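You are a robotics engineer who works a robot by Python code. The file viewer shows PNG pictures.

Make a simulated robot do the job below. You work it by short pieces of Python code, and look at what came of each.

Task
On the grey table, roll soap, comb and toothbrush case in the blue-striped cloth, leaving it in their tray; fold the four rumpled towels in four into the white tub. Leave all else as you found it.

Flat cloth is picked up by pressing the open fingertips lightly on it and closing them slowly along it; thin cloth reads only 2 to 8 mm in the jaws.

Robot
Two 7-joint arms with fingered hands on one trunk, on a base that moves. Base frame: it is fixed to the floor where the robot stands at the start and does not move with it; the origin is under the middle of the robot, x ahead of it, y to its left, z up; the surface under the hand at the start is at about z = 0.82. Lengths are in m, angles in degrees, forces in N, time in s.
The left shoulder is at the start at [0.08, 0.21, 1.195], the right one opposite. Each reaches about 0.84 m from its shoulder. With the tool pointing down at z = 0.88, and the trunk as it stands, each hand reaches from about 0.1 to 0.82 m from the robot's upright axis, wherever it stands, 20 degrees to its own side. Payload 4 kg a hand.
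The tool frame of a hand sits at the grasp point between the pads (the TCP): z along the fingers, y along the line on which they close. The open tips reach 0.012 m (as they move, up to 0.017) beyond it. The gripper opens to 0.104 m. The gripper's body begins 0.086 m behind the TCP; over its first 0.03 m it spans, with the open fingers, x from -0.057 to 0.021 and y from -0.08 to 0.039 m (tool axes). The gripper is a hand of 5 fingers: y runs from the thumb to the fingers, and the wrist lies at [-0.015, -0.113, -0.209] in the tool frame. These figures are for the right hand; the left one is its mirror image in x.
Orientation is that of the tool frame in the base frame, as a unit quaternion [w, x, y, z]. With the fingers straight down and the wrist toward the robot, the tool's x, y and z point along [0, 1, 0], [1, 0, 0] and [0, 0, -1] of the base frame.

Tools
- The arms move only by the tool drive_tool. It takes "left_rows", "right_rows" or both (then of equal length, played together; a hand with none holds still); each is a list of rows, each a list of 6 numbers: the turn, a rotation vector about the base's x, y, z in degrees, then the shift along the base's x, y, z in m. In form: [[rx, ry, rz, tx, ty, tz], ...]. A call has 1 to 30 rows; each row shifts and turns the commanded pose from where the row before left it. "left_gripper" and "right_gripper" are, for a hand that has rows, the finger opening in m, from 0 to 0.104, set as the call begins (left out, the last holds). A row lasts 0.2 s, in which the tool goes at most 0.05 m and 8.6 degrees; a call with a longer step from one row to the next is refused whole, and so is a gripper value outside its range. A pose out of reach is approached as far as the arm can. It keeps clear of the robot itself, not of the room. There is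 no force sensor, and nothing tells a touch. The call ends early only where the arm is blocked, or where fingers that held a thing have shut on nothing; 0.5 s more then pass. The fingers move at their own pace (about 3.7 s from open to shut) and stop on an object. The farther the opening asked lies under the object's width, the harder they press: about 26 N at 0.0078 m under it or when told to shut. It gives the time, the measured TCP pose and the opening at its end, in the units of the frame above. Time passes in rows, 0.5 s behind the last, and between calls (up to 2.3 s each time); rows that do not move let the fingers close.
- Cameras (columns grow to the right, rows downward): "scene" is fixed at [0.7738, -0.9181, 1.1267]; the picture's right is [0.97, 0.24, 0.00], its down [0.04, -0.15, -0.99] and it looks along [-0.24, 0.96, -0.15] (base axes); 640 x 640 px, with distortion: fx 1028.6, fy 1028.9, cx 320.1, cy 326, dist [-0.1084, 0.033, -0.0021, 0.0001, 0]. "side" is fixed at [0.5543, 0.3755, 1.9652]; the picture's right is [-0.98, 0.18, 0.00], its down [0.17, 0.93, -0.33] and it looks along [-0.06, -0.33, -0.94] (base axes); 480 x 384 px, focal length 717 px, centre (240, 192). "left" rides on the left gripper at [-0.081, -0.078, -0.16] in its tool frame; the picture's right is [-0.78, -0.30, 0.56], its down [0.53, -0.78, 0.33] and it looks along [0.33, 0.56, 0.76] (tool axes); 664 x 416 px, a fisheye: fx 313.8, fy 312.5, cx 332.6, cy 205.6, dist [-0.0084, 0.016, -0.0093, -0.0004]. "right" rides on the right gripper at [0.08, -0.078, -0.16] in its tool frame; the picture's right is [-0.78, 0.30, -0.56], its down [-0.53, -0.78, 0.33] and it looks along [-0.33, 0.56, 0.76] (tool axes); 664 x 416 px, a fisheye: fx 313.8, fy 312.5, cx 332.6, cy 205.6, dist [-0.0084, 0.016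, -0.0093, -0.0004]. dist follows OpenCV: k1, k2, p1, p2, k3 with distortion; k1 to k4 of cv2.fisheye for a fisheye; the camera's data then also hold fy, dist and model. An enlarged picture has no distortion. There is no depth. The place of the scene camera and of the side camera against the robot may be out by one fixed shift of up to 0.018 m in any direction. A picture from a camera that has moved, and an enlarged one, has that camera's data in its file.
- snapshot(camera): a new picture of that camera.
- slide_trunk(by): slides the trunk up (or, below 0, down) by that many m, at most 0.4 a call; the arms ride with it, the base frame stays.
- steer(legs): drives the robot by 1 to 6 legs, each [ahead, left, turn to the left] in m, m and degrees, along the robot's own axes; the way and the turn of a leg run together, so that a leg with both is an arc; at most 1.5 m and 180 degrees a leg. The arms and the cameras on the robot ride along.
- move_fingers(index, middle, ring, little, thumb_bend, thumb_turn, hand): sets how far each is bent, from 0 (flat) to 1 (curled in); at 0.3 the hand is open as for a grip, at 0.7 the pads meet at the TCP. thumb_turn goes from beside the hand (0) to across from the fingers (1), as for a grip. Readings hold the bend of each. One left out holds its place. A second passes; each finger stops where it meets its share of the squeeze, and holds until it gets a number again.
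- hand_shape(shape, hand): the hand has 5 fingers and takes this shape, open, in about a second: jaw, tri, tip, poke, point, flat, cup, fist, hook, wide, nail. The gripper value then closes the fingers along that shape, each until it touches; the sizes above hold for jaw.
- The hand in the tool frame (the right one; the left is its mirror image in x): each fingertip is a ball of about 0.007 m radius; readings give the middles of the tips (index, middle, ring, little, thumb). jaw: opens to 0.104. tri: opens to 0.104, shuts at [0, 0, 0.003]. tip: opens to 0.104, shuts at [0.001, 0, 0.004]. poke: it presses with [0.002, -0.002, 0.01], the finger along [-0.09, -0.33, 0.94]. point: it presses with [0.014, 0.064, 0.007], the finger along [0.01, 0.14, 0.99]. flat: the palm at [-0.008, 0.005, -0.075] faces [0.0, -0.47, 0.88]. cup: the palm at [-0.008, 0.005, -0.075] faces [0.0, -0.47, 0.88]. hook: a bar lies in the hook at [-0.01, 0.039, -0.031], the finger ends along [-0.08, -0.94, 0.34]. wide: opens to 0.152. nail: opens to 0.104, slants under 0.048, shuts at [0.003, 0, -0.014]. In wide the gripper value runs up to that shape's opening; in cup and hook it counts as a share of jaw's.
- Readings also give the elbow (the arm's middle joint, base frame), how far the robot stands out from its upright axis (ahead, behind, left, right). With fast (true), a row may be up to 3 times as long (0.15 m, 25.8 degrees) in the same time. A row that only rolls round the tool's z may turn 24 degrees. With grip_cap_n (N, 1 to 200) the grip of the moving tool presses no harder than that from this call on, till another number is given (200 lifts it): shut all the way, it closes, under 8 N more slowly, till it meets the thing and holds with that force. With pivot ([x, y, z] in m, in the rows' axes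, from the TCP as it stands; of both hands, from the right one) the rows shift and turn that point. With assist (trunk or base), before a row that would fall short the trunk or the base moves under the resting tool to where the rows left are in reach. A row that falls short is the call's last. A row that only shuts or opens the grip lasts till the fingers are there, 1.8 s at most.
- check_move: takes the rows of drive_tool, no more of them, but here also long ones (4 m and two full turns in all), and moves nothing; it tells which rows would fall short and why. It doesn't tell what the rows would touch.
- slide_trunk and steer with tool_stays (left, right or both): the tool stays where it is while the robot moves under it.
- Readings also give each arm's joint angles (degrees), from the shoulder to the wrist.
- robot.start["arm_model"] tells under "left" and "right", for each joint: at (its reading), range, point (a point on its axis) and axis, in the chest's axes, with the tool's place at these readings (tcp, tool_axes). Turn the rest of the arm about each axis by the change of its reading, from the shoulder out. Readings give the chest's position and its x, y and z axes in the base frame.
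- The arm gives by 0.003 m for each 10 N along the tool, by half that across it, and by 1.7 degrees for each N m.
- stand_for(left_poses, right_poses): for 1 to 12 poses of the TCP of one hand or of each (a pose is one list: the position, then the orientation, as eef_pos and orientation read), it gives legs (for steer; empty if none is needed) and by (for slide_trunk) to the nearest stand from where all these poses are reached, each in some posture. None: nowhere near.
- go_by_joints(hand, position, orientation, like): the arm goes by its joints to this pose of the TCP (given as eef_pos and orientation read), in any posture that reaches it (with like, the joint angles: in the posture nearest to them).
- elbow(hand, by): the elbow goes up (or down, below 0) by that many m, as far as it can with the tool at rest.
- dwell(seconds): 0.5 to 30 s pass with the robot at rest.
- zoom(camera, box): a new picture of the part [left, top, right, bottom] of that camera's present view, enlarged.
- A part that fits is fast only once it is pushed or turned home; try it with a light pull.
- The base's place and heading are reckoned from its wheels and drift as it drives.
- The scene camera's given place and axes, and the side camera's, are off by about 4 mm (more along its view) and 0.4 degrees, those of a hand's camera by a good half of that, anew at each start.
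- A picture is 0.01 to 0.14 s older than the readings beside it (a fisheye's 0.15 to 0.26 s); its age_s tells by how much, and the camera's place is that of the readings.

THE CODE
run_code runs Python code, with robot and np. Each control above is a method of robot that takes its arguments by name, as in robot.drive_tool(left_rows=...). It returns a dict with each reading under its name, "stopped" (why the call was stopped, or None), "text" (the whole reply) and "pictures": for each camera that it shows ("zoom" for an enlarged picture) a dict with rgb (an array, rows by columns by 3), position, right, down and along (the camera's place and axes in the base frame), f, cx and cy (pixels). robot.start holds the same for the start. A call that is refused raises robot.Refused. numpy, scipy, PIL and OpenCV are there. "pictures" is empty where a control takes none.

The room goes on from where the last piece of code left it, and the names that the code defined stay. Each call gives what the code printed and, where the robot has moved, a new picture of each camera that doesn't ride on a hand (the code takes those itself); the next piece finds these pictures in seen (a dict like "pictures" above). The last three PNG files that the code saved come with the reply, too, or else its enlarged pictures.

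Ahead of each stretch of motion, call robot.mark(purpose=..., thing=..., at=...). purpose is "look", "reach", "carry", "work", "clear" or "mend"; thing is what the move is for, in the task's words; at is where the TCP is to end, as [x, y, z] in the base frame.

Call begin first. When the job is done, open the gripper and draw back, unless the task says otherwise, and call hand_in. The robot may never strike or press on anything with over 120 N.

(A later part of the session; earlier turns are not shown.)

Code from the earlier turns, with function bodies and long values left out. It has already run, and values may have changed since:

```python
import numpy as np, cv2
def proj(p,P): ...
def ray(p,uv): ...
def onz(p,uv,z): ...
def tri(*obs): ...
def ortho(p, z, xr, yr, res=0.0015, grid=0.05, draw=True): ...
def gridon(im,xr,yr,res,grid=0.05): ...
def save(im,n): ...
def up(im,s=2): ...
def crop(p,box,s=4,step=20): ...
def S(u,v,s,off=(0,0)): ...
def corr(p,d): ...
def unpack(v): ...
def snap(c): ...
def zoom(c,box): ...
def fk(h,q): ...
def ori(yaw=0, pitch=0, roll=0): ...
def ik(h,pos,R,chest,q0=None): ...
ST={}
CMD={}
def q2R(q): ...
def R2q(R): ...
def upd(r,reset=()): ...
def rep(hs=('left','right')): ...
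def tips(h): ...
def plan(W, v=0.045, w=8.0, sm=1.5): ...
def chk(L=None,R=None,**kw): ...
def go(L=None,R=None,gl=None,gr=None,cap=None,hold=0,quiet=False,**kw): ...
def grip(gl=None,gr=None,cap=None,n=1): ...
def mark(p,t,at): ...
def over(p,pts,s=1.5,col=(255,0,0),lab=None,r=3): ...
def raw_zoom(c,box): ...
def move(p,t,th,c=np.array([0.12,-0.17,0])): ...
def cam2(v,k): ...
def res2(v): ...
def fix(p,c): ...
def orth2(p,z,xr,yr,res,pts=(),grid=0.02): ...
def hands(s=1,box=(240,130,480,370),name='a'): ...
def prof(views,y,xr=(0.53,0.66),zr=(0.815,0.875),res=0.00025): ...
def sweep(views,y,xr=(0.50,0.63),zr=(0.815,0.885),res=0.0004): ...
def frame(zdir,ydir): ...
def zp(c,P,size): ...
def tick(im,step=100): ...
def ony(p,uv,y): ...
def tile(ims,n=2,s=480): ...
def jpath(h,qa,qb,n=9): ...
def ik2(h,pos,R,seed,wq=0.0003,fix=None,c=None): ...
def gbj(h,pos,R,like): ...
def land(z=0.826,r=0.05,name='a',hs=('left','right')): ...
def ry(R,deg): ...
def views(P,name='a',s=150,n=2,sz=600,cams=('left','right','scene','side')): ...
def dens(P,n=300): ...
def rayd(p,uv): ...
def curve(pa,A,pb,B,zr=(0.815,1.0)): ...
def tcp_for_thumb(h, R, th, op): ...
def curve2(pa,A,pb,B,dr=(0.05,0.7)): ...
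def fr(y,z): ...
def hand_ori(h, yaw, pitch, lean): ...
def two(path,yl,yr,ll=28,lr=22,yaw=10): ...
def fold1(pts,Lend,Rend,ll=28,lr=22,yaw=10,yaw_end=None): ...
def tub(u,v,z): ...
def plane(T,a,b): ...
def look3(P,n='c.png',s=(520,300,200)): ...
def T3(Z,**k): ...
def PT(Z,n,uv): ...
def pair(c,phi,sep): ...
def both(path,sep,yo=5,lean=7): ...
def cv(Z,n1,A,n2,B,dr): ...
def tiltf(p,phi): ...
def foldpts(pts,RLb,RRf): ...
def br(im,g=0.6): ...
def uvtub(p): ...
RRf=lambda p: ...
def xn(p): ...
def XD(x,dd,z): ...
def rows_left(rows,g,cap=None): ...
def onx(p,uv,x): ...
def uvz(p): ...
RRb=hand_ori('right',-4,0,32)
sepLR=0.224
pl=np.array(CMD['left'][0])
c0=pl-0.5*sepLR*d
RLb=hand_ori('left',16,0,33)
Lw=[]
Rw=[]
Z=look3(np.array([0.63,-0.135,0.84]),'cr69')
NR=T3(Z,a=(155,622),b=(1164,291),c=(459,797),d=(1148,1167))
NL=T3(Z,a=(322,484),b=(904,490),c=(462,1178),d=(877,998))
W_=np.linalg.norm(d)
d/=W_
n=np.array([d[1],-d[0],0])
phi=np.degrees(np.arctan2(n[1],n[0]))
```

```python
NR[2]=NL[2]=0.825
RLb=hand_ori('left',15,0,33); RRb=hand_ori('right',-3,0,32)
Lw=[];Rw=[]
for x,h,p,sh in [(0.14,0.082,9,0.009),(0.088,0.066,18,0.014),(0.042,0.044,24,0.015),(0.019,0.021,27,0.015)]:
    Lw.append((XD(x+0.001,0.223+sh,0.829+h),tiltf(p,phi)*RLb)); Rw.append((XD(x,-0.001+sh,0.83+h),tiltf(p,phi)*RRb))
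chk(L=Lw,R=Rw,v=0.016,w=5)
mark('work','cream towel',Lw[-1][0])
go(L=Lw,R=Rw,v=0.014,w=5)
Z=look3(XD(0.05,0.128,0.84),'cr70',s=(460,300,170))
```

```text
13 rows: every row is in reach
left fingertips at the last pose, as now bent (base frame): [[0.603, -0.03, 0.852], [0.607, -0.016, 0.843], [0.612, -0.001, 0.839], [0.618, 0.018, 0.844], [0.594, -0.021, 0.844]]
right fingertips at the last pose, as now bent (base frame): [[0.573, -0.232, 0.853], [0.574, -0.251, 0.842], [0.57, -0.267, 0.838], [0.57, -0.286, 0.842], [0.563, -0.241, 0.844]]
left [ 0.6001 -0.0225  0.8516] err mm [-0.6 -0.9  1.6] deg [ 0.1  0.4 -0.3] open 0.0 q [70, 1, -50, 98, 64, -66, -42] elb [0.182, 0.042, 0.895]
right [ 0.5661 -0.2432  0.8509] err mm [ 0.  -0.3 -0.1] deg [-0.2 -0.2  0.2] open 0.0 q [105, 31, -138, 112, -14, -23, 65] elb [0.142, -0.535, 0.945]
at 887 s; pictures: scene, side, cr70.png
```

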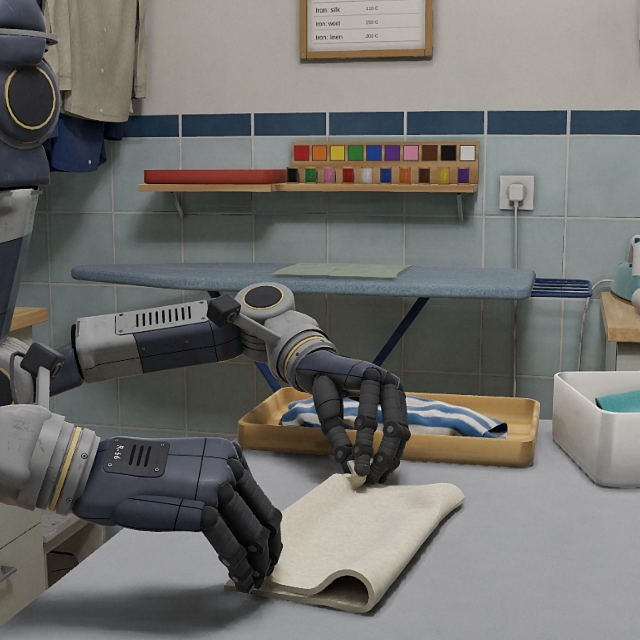

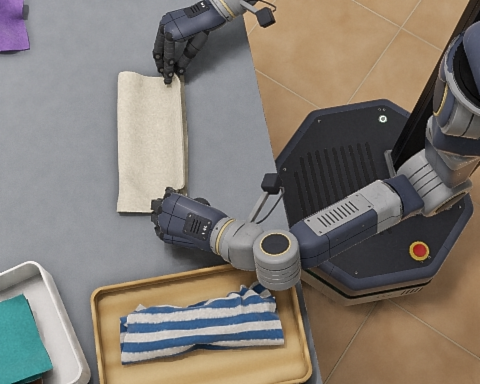

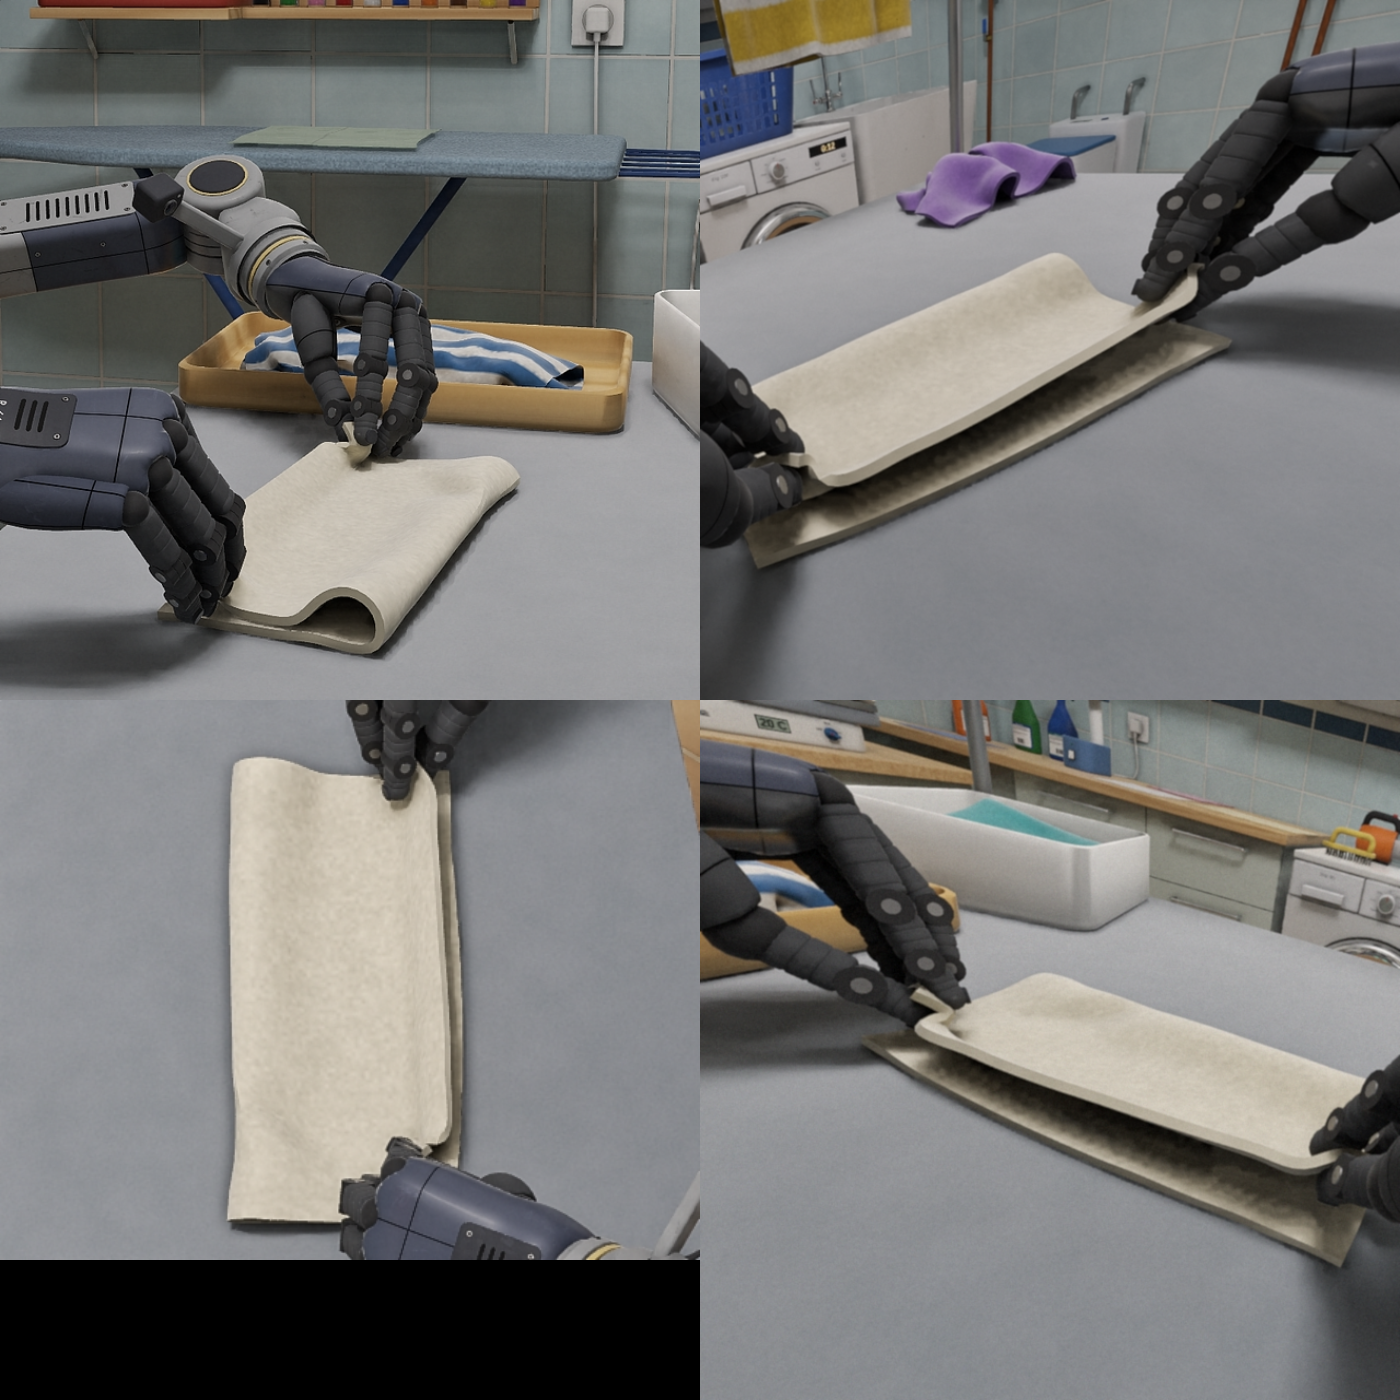

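```python
Rl=CMD['left'][1]; Rr=CMD['right'][1]
mark('clear','cream towel',XD(0.025,0.285,0.862))
go(L=[(XD(0.027,0.239,0.851),Rl)],R=[(XD(0.026,0.013,0.852),Rr)],gl=0.022,gr=0.022,v=0.002,sm=1,hold=2)
Z=look3(XD(0.05,0.128,0.84),'cr71',s=(460,300,170))
```

```text
left [ 0.6068 -0.0222  0.8529] err mm [-0.9 -0.5  1.9] deg [ 0.1  0.5 -0.3] open 0.0238 q [69, 3, -51, 97, 65, -65, -41] elb [0.186, 0.053, 0.894]
right [ 0.5722 -0.2454  0.8518] err mm [-0.6 -0.4 -0.2] deg [-0.2 -0.2  0.2] open 0.0204 q [96, 35, -133, 112, -20, -25, 76] elb [0.164, -0.556, 0.955]
at 890 s; pictures: scene, side, cr71.png
```

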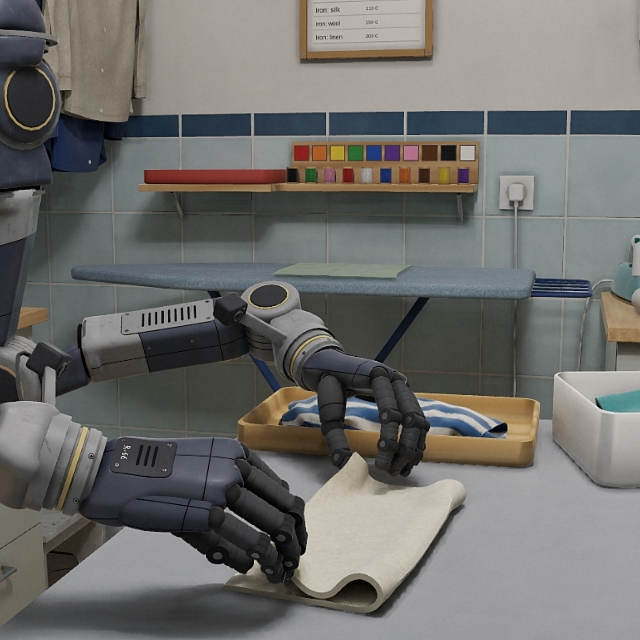

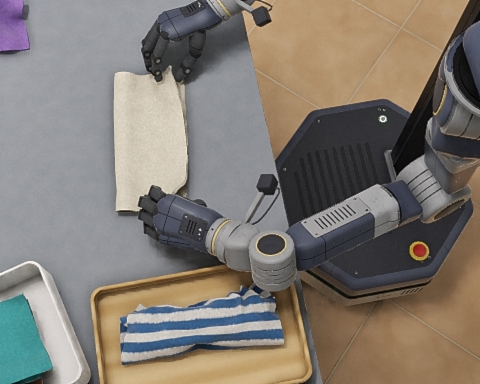

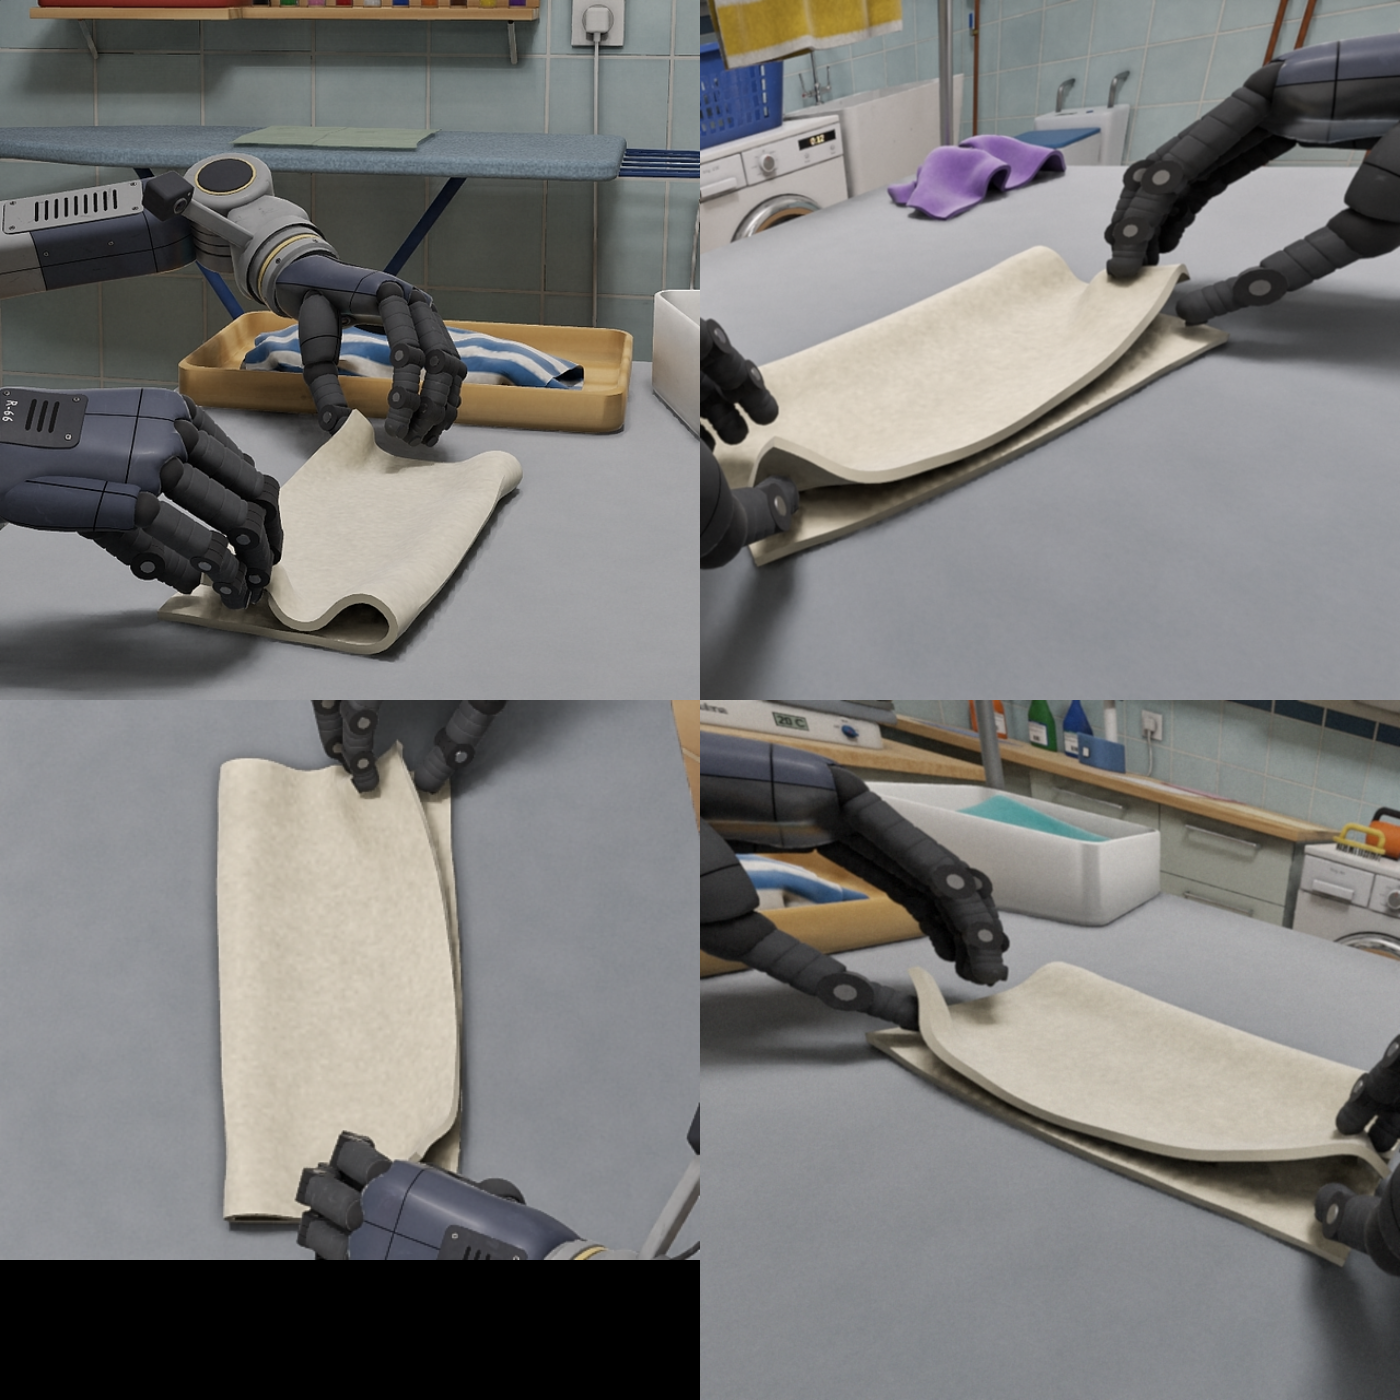

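```python
P=np.array(ST['right_eef_pos'])+0.01*n
za=zp('left',P,60); zb=zp('right',P,110); zc=zp('side',P,45); zd=zp('scene',P,140)
save(tile([br(za['rgb']),br(zb['rgb']),br(zc['rgb']),br(zd['rgb'])],2,650),'cr72.png')
print([xn(np.array(t)) for t in tips('right')],ST['right_bend'])
```

```text
[(0.0407, 0.0215, 0.8582), (0.0465, 0.0071, 0.852), (0.0519, -0.0089, 0.8491), (0.053, -0.028, 0.8521), (0.0096, 0.0122, 0.8407)] [0.62, 0.61, 0.62, 0.61, 0.61, 1.0]
at 890 s; pictures: cr72.png
```

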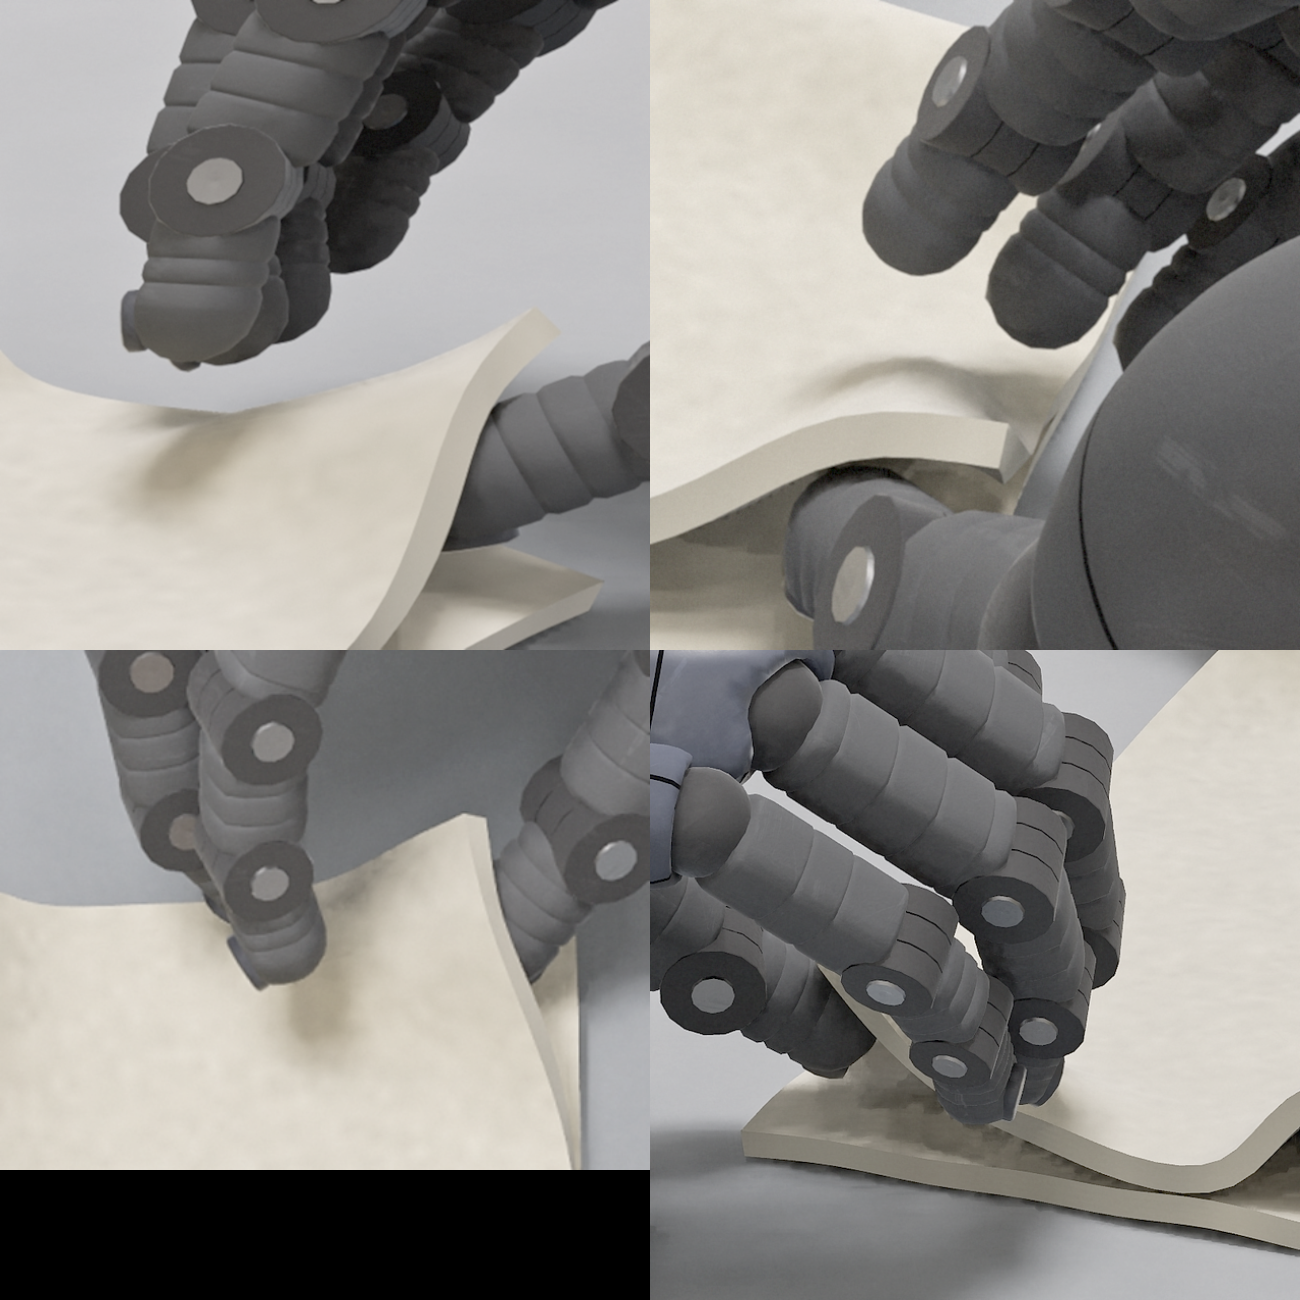

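```python
mark('clear','cream towel',XD(0.02,0.285,0.858))
go(L=[(XD(0.022,0.255,0.852),Rl),(XD(0.018,0.287,0.859),Rl)],R=[(XD(0.021,-0.003,0.853),Rr),(XD(0.017,-0.035,0.860),Rr)],v=0.010)
Z=look3(XD(0.05,0.128,0.84),'cr73',s=(460,300,170))
```

```text
left [0.6055 0.027  0.8604] err mm [-0.5 -0.1  1.4] deg [ 0.1  0.5 -0.3] open 0.0238 q [72, 9, -48, 94, 70, -70, -42] elb [0.194, 0.077, 0.896]
right [ 0.5568 -0.2906  0.8595] err mm [ 0.1  0.5 -0.5] deg [-0.2 -0.2  0.4] open 0.0213 q [99, 46, -134, 115, -24, -20, 88] elb [0.149, -0.599, 0.998]
at 893 s; pictures: scene, side, cr73.png
```

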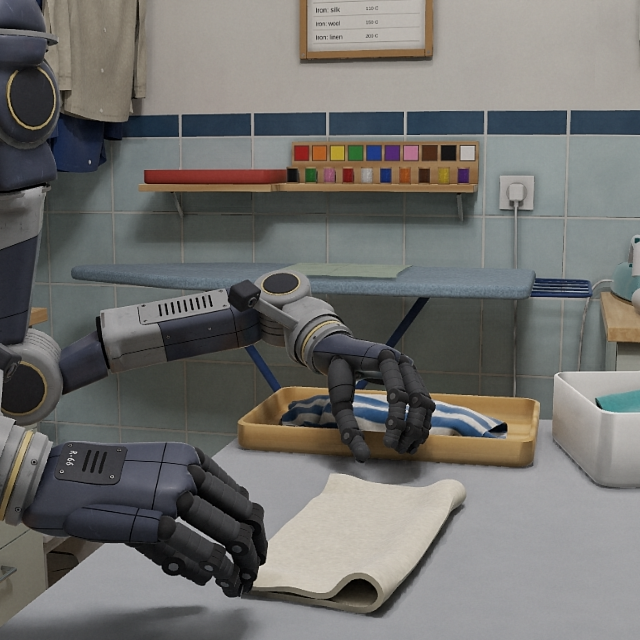

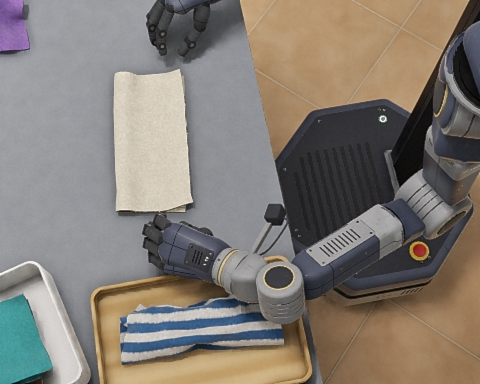

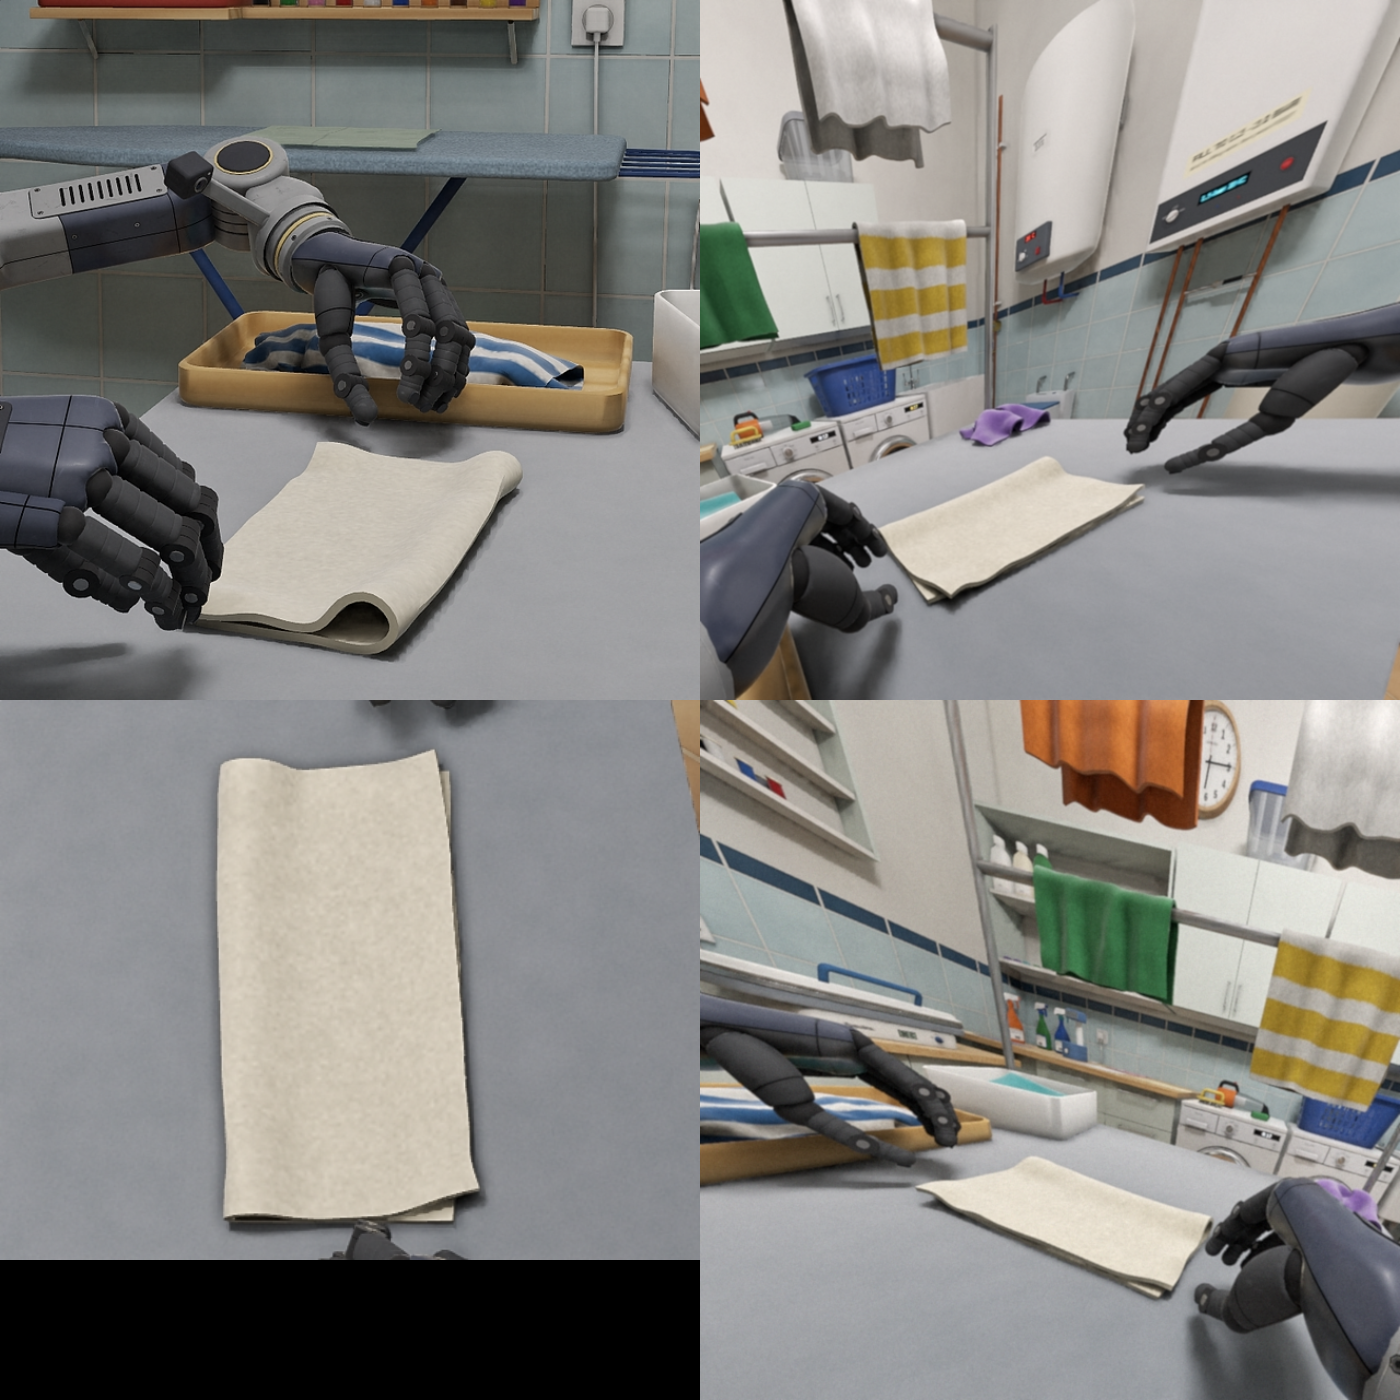

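```python
R2=ori(phi-90,1.5)
Lw=[(XD(0.026,0.275,0.89),hand_ori('left',25,18,24)),(XD(0.045,0.21,0.905),hand_ori('left',60,6,8)),(XD(0.054,0.144,0.875),R2)]
Rw=[(XD(0.018,-0.07,0.89),hand_ori('right',8,20,24)),(np.array([0.555,-0.38,0.93]),hand_ori('right',26,12,12)),(np.array([0.56,-0.43,0.96]),hand_ori('right',45,5,0))]
chk(L=Lw,R=Rw,v=0.022,w=7)
```

```text
15 rows: right hand would fall short: row 8 (row 8: the arm would meet the robot's body; short by 0.006 m and 2.0 degrees; another posture of the arm reaches the last pose; with assist the robot looks for a place from which the rows are in reach)
left fingertips at the last pose, as now bent (base frame): [[0.611, -0.137, 0.873], [0.627, -0.14, 0.874], [0.644, -0.143, 0.877], [0.658, -0.147, 0.889], [0.622, -0.102, 0.873]]
right fingertips at the last pose, as now bent (base frame): [[0.569, -0.412, 0.958], [0.581, -0.424, 0.958], [0.593, -0.436, 0.962], [0.605, -0.446, 0.974], [0.547, -0.443, 0.955]]
at 893 s; pictures: scene, side
```

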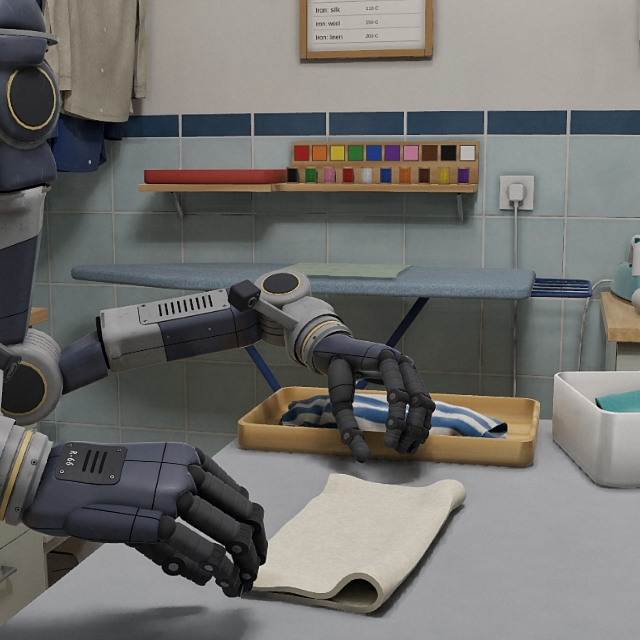

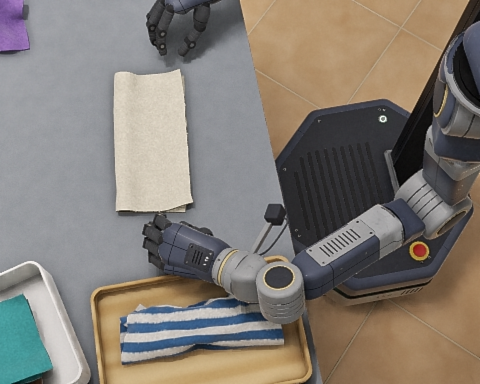

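```python
for Rw in ([(XD(0.04,-0.07,0.89),hand_ori('right',10,16,24)),(np.array([0.60,-0.38,0.93]),hand_ori('right',30,8,12)),(np.array([0.575,-0.43,0.96]),hand_ori('right',48,5,0))],
           [(XD(0.025,-0.065,0.90),hand_ori('right',15,12,22)),(np.array([0.575,-0.37,0.94]),hand_ori('right',35,5,12)),(np.array([0.565,-0.43,0.96]),hand_ori('right',48,5,3))]):
    chk(L=Lw,R=Rw,v=0.022,w=7)
```

```text
15 rows: right hand would fall short: row 7 (row 7: the arm would meet the robot's body; short by 0.011 m and 4.0 degrees; another posture of the arm reaches the last pose; with assist the robot looks for a place from which the rows are in reach)
left fingertips at the last pose, as now bent (base frame): [[0.611, -0.137, 0.873], [0.627, -0.14, 0.874], [0.644, -0.143, 0.877], [0.658, -0.147, 0.889], [0.622, -0.102, 0.873]]
right fingertips at the last pose, as now bent (base frame): [[0.583, -0.412, 0.958], [0.595, -0.423, 0.958], [0.608, -0.434, 0.962], [0.62, -0.443, 0.974], [0.562, -0.443, 0.955]]
16 rows: right hand would fall short: row 6 (row 6: the arm would meet the robot's body; short by 0.004 m and 2.0 degrees; another posture of the arm reaches the last pose; with assist the robot looks for a place from which the rows are in reach)
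left fingertips at the last pose, as now bent (base frame): [[0.61, -0.137, 0.873], [0.627, -0.14, 0.874], [0.644, -0.143, 0.877], [0.658, -0.147, 0.889], [0.622, -0.101, 0.873]]
right fingertips at the last pose, as now bent (base frame): [[0.572, -0.412, 0.958], [0.585, -0.423, 0.957], [0.598, -0.434, 0.96], [0.611, -0.444, 0.971], [0.552, -0.443, 0.955]]
at 893 s; pictures: scene, side
```

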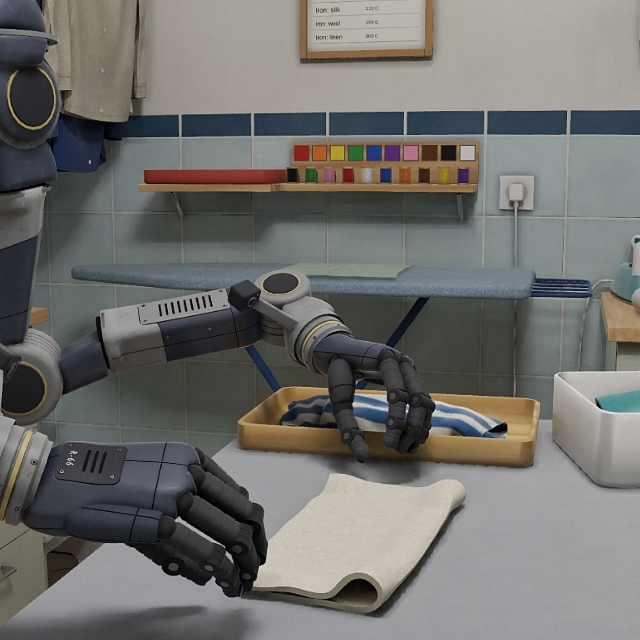

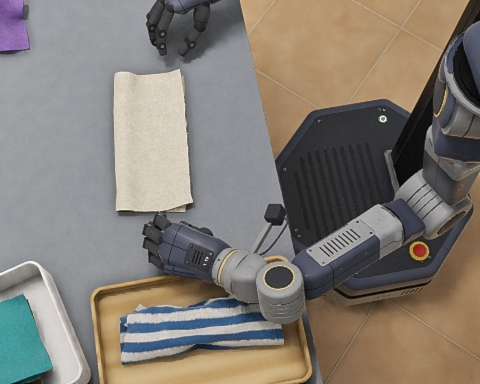

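```python
for Rw in ([(XD(0.03,-0.06,0.90),hand_ori('right',-3,5,30)),(np.array([0.59,-0.36,0.95]),hand_ori('right',10,-4,26)),(np.array([0.565,-0.43,0.96]),hand_ori('right',42,5,6))],
           [(XD(0.06,-0.07,0.90),hand_ori('right',-3,12,34)),(np.array([0.63,-0.37,0.95]),hand_ori('right',12,0,30)),(np.array([0.575,-0.43,0.96]),hand_ori('right',45,5,5))]):
    chk(L=Lw,R=Rw,v=0.022,w=7)
```

```text
16 rows: every row is in reach
left fingertips at the last pose, as now bent (base frame): [[0.611, -0.137, 0.873], [0.627, -0.14, 0.874], [0.644, -0.143, 0.877], [0.658, -0.147, 0.889], [0.622, -0.101, 0.873]]
right fingertips at the last pose, as now bent (base frame): [[0.574, -0.413, 0.958], [0.585, -0.425, 0.956], [0.598, -0.437, 0.959], [0.609, -0.449, 0.969], [0.551, -0.442, 0.955]]
16 rows: right hand would fall short: row 7 (row 7: the arm would meet the robot's body; short by 0.006 m and 2.0 degrees; another posture of the arm reaches the last pose; with assist the robot looks for a place from which the rows are in reach)
left fingertips at the last pose, as now bent (base frame): [[0.611, -0.137, 0.873], [0.627, -0.14, 0.874], [0.644, -0.143, 0.877], [0.658, -0.147, 0.889], [0.622, -0.102, 0.873]]
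right fingertips at the last pose, as now bent (base frame): [[0.583, -0.412, 0.958], [0.595, -0.424, 0.956], [0.608, -0.436, 0.959], [0.62, -0.446, 0.97], [0.562, -0.442, 0.955]]
at 893 s; pictures: scene, side
```

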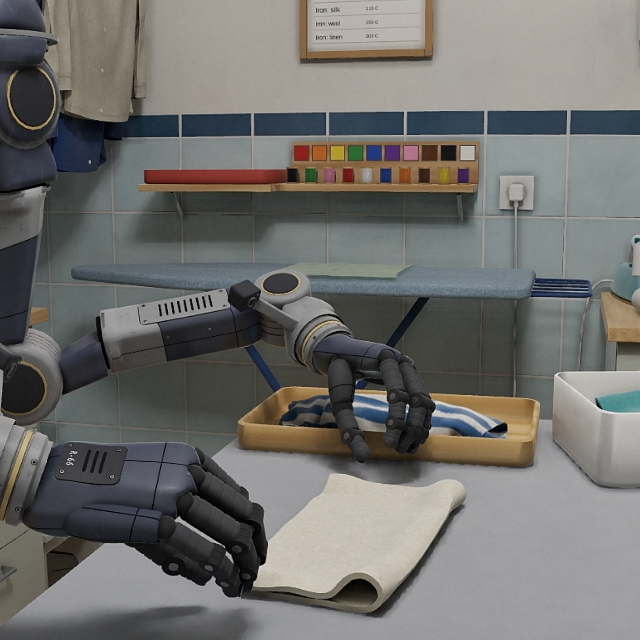

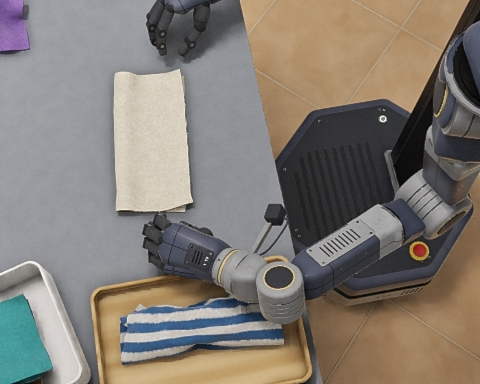

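```python
Rw=[(XD(0.03,-0.06,0.90),hand_ori('right',-3,5,30)),(np.array([0.59,-0.36,0.95]),hand_ori('right',10,-4,26)),(np.array([0.565,-0.43,0.96]),hand_ori('right',42,5,6))]
P=XD(0.054,0.144,0.836)
mark('reach','cream towel',P)
go(L=Lw,R=Rw,v=0.022,w=7,gl=0.060)
go(L=[(P+np.array([0,0,0.010]),R2),(P,R2)],v=0.015,hold=1)
print([xn(np.array(t)) for t in tips('left')])
mark('work','cream towel',P)
grip(gl=0.030,cap=20,n=2)
print([xn(np.array(t)) for t in tips('left')])
Z=look3(XD(0.02,0.135,0.84),'cr74',s=(330,200,170))
```

```text
left [ 0.6192 -0.1204  0.8767] err mm [-1.  -0.7  1.7] deg [ 0.3  0.2 -0.2] open 0.0594 q [25, 55, -61, 70, 82, -85, -65] elb [0.409, 0.161, 1.015]
right [ 0.565  -0.4299  0.9596] err mm [ 0.   0.1 -0.4] deg [ 0.2 -0.2  0.1] open 0.0213 q [82, 89, -98, 104, 112, -46, -29] elb [0.221, -0.677, 1.192]
left [ 0.6194 -0.1204  0.8389] err mm [-0.8 -0.7  2.9] deg [ 0.1  0.2 -0.1] open 0.0594 q [25, 52, -62, 67, 80, -82, -70] elb [0.4, 0.155, 1.001]
[(0.0468, 0.1065, 0.8355), (0.0639, 0.1065, 0.8356), (0.0811, 0.1054, 0.8383), (0.0953, 0.1038, 0.8519), (0.0536, 0.181, 0.8352)]
left [ 0.6189 -0.1214  0.8393] err mm [-1.3 -1.7  3.3] deg [ 0.   0.2 -0.1] open 0.0241 q [25, 52, -62, 67, 80, -82, -69] elb [0.4, 0.155, 1.001]
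[(0.0464, 0.1247, 0.8372), (0.0637, 0.1245, 0.8367), (0.0809, 0.1267, 0.8398), (0.095, 0.1261, 0.8513), (0.0518, 0.1539, 0.838)]
at 900 s; pictures: scene, side, cr74.png
```

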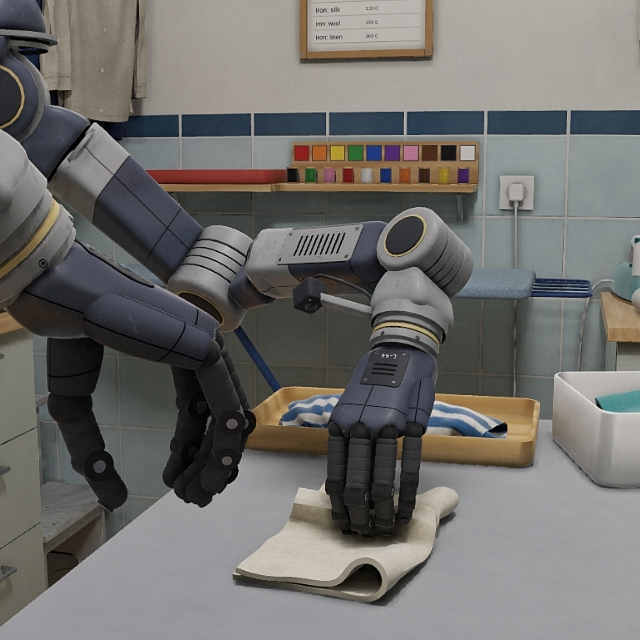

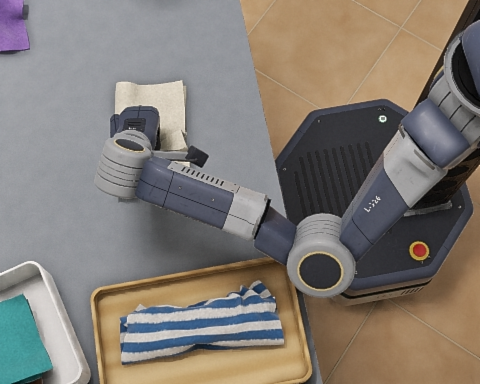

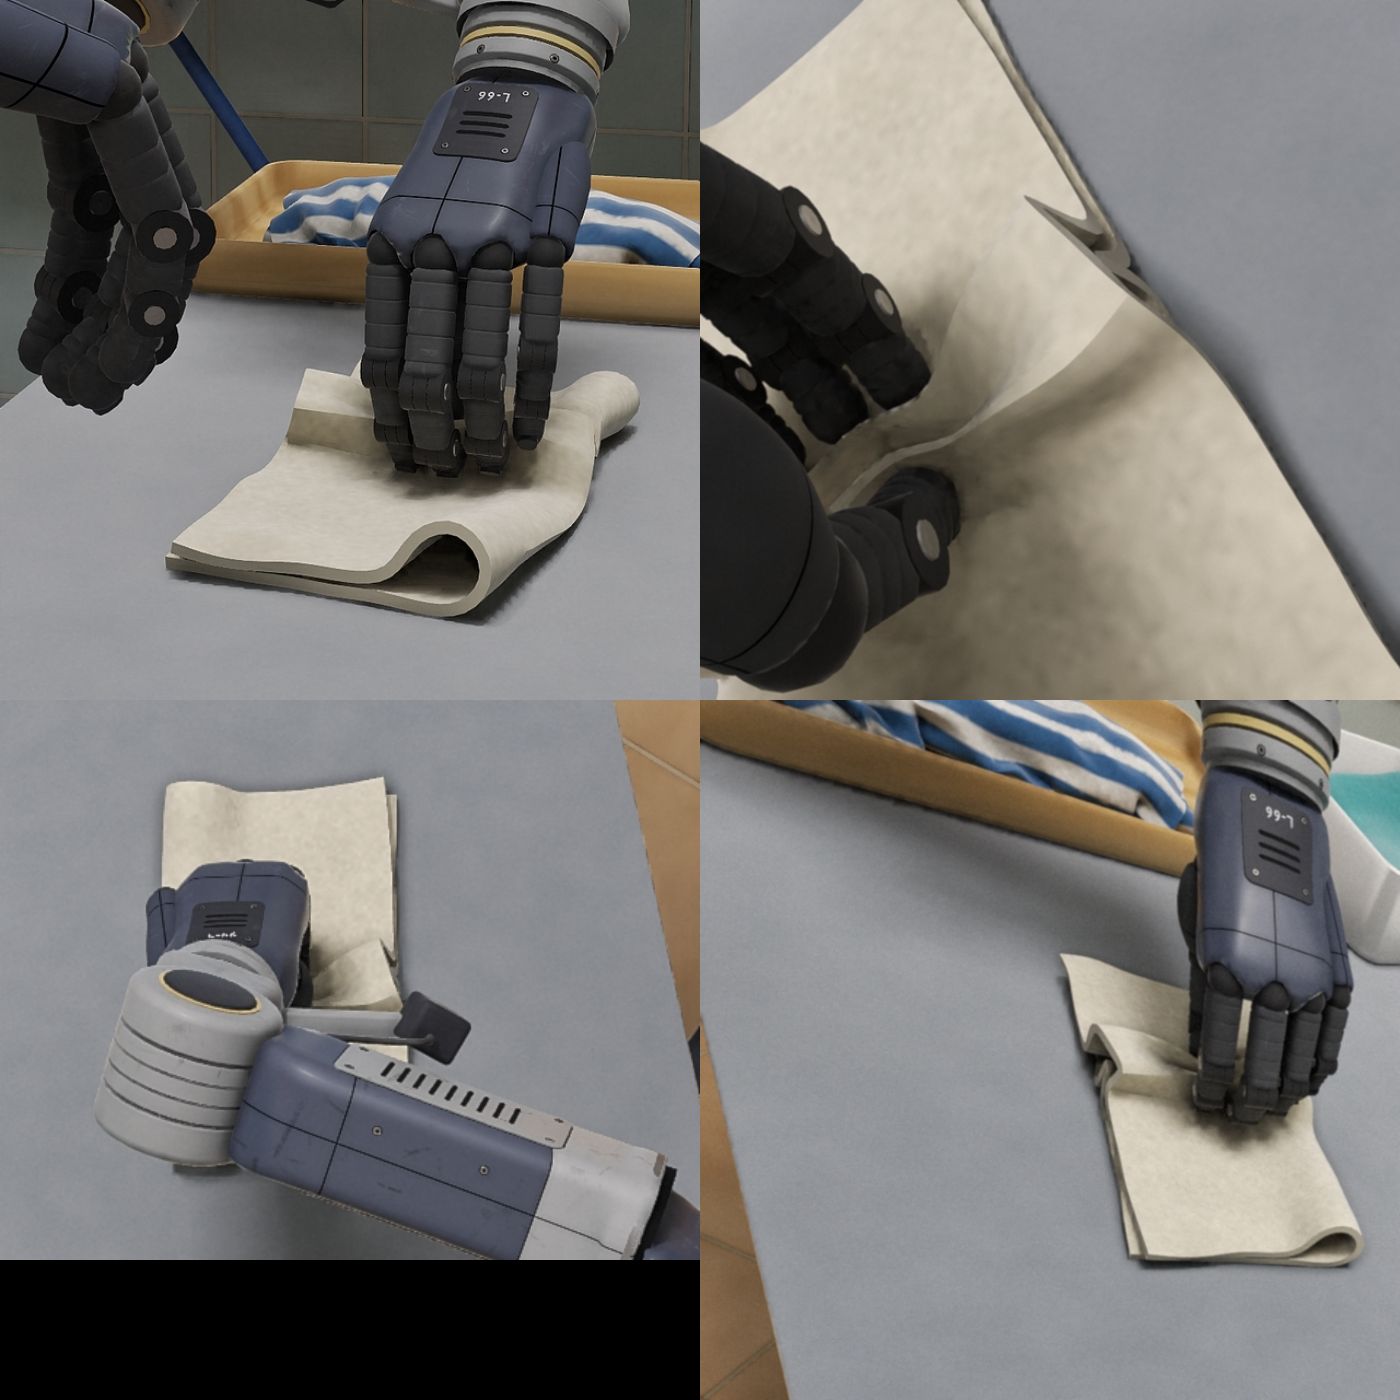

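```python
print('R end',xn(onz(*PT(Z,'a',(166,558)),0.8245)), xn(onz(*PT(Z,'c',(396,795)),0.8245)))
print('L end',xn(onz(*PT(Z,'c',(180,1165)),0.835)), xn(onz(*PT(Z,'d',(1061,954)),0.832)))
print('ridges',xn(T3(Z,a=(293,408),b=(1026,197),d=(1113,1073))),xn(T3(Z,a=(305,369),b=(1127,290),d=(1093,1023))))
p=XD(-0.002,0.135,0.84)
za=zp('right',p,60); zb=zp('left',p,80)
save(tile([br(za['rgb']),br(zb['rgb'])],2,750),'cr75.png')
```

```text
R end (-0.0041, 0.0207, 0.8245) (-0.0025, 0.0195, 0.8245)
L end (0.107, 0.2301, 0.835) (-0.0138, 0.2311, 0.832)
[ 0.5644 -0.1389  0.851 ] [0.0012 0.0036 0.0045]
[ 0.5616 -0.1081  0.8559] [0.0009 0.0022 0.0029]
ridges (0.0017, 0.1167, 0.851) (-0.0057, 0.1466, 0.8559)
at 900 s; pictures: cr75.png
```

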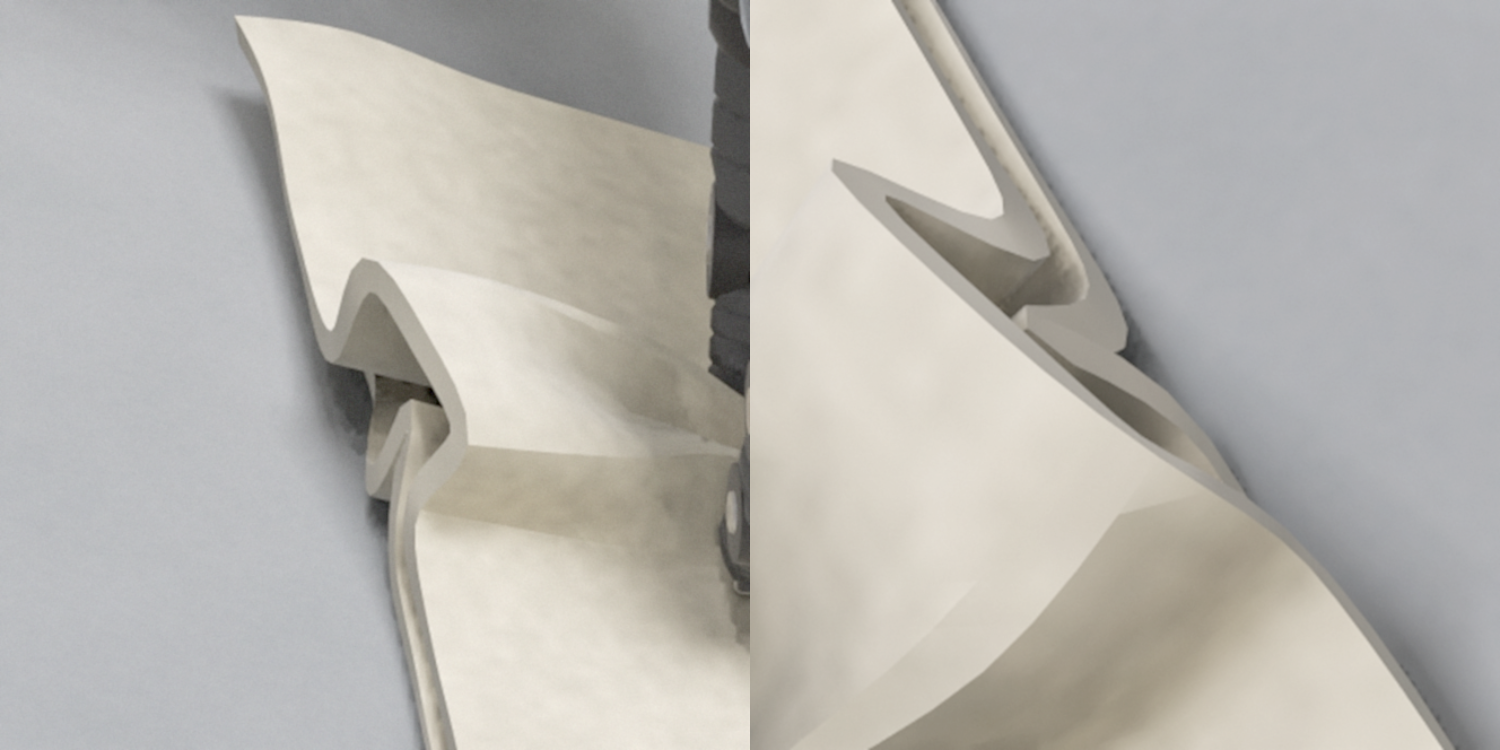

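```python
mark('mend','cream towel',XD(0.054,0.134,0.846))
go(L=[(XD(0.054,0.140,0.8365),R2)],gl=0.062,v=0.001,sm=1,hold=3)
print([xn(np.array(t)) for t in tips('left')])
go(L=[(XD(0.054,0.139,0.846),R2),(XD(0.054,0.129,0.848),R2)],v=0.005)
Z=look3(XD(0.02,0.128,0.84),'cr76',s=(330,260,170))
```

```text
left [ 0.6187 -0.1251  0.8388] err mm [-0.9 -1.5  2.3] deg [ 0.1  0.2 -0.1] open 0.0325 q [24, 52, -62, 67, 80, -82, -69] elb [0.401, 0.153, 1.001]
[(0.0481, 0.1165, 0.8353), (0.0646, 0.1131, 0.8357), (0.0811, 0.1189, 0.8385), (0.0951, 0.1189, 0.8509), (0.0529, 0.1586, 0.8364)]
left [ 0.6171 -0.1354  0.8496] err mm [-0.8 -0.9  1.6] deg [ 0.3  0.2 -0.1] open 0.0302 q [23, 53, -61, 68, 80, -82, -67] elb [0.406, 0.149, 1.004]
at 905 s; pictures: scene, side, cr76.png
```

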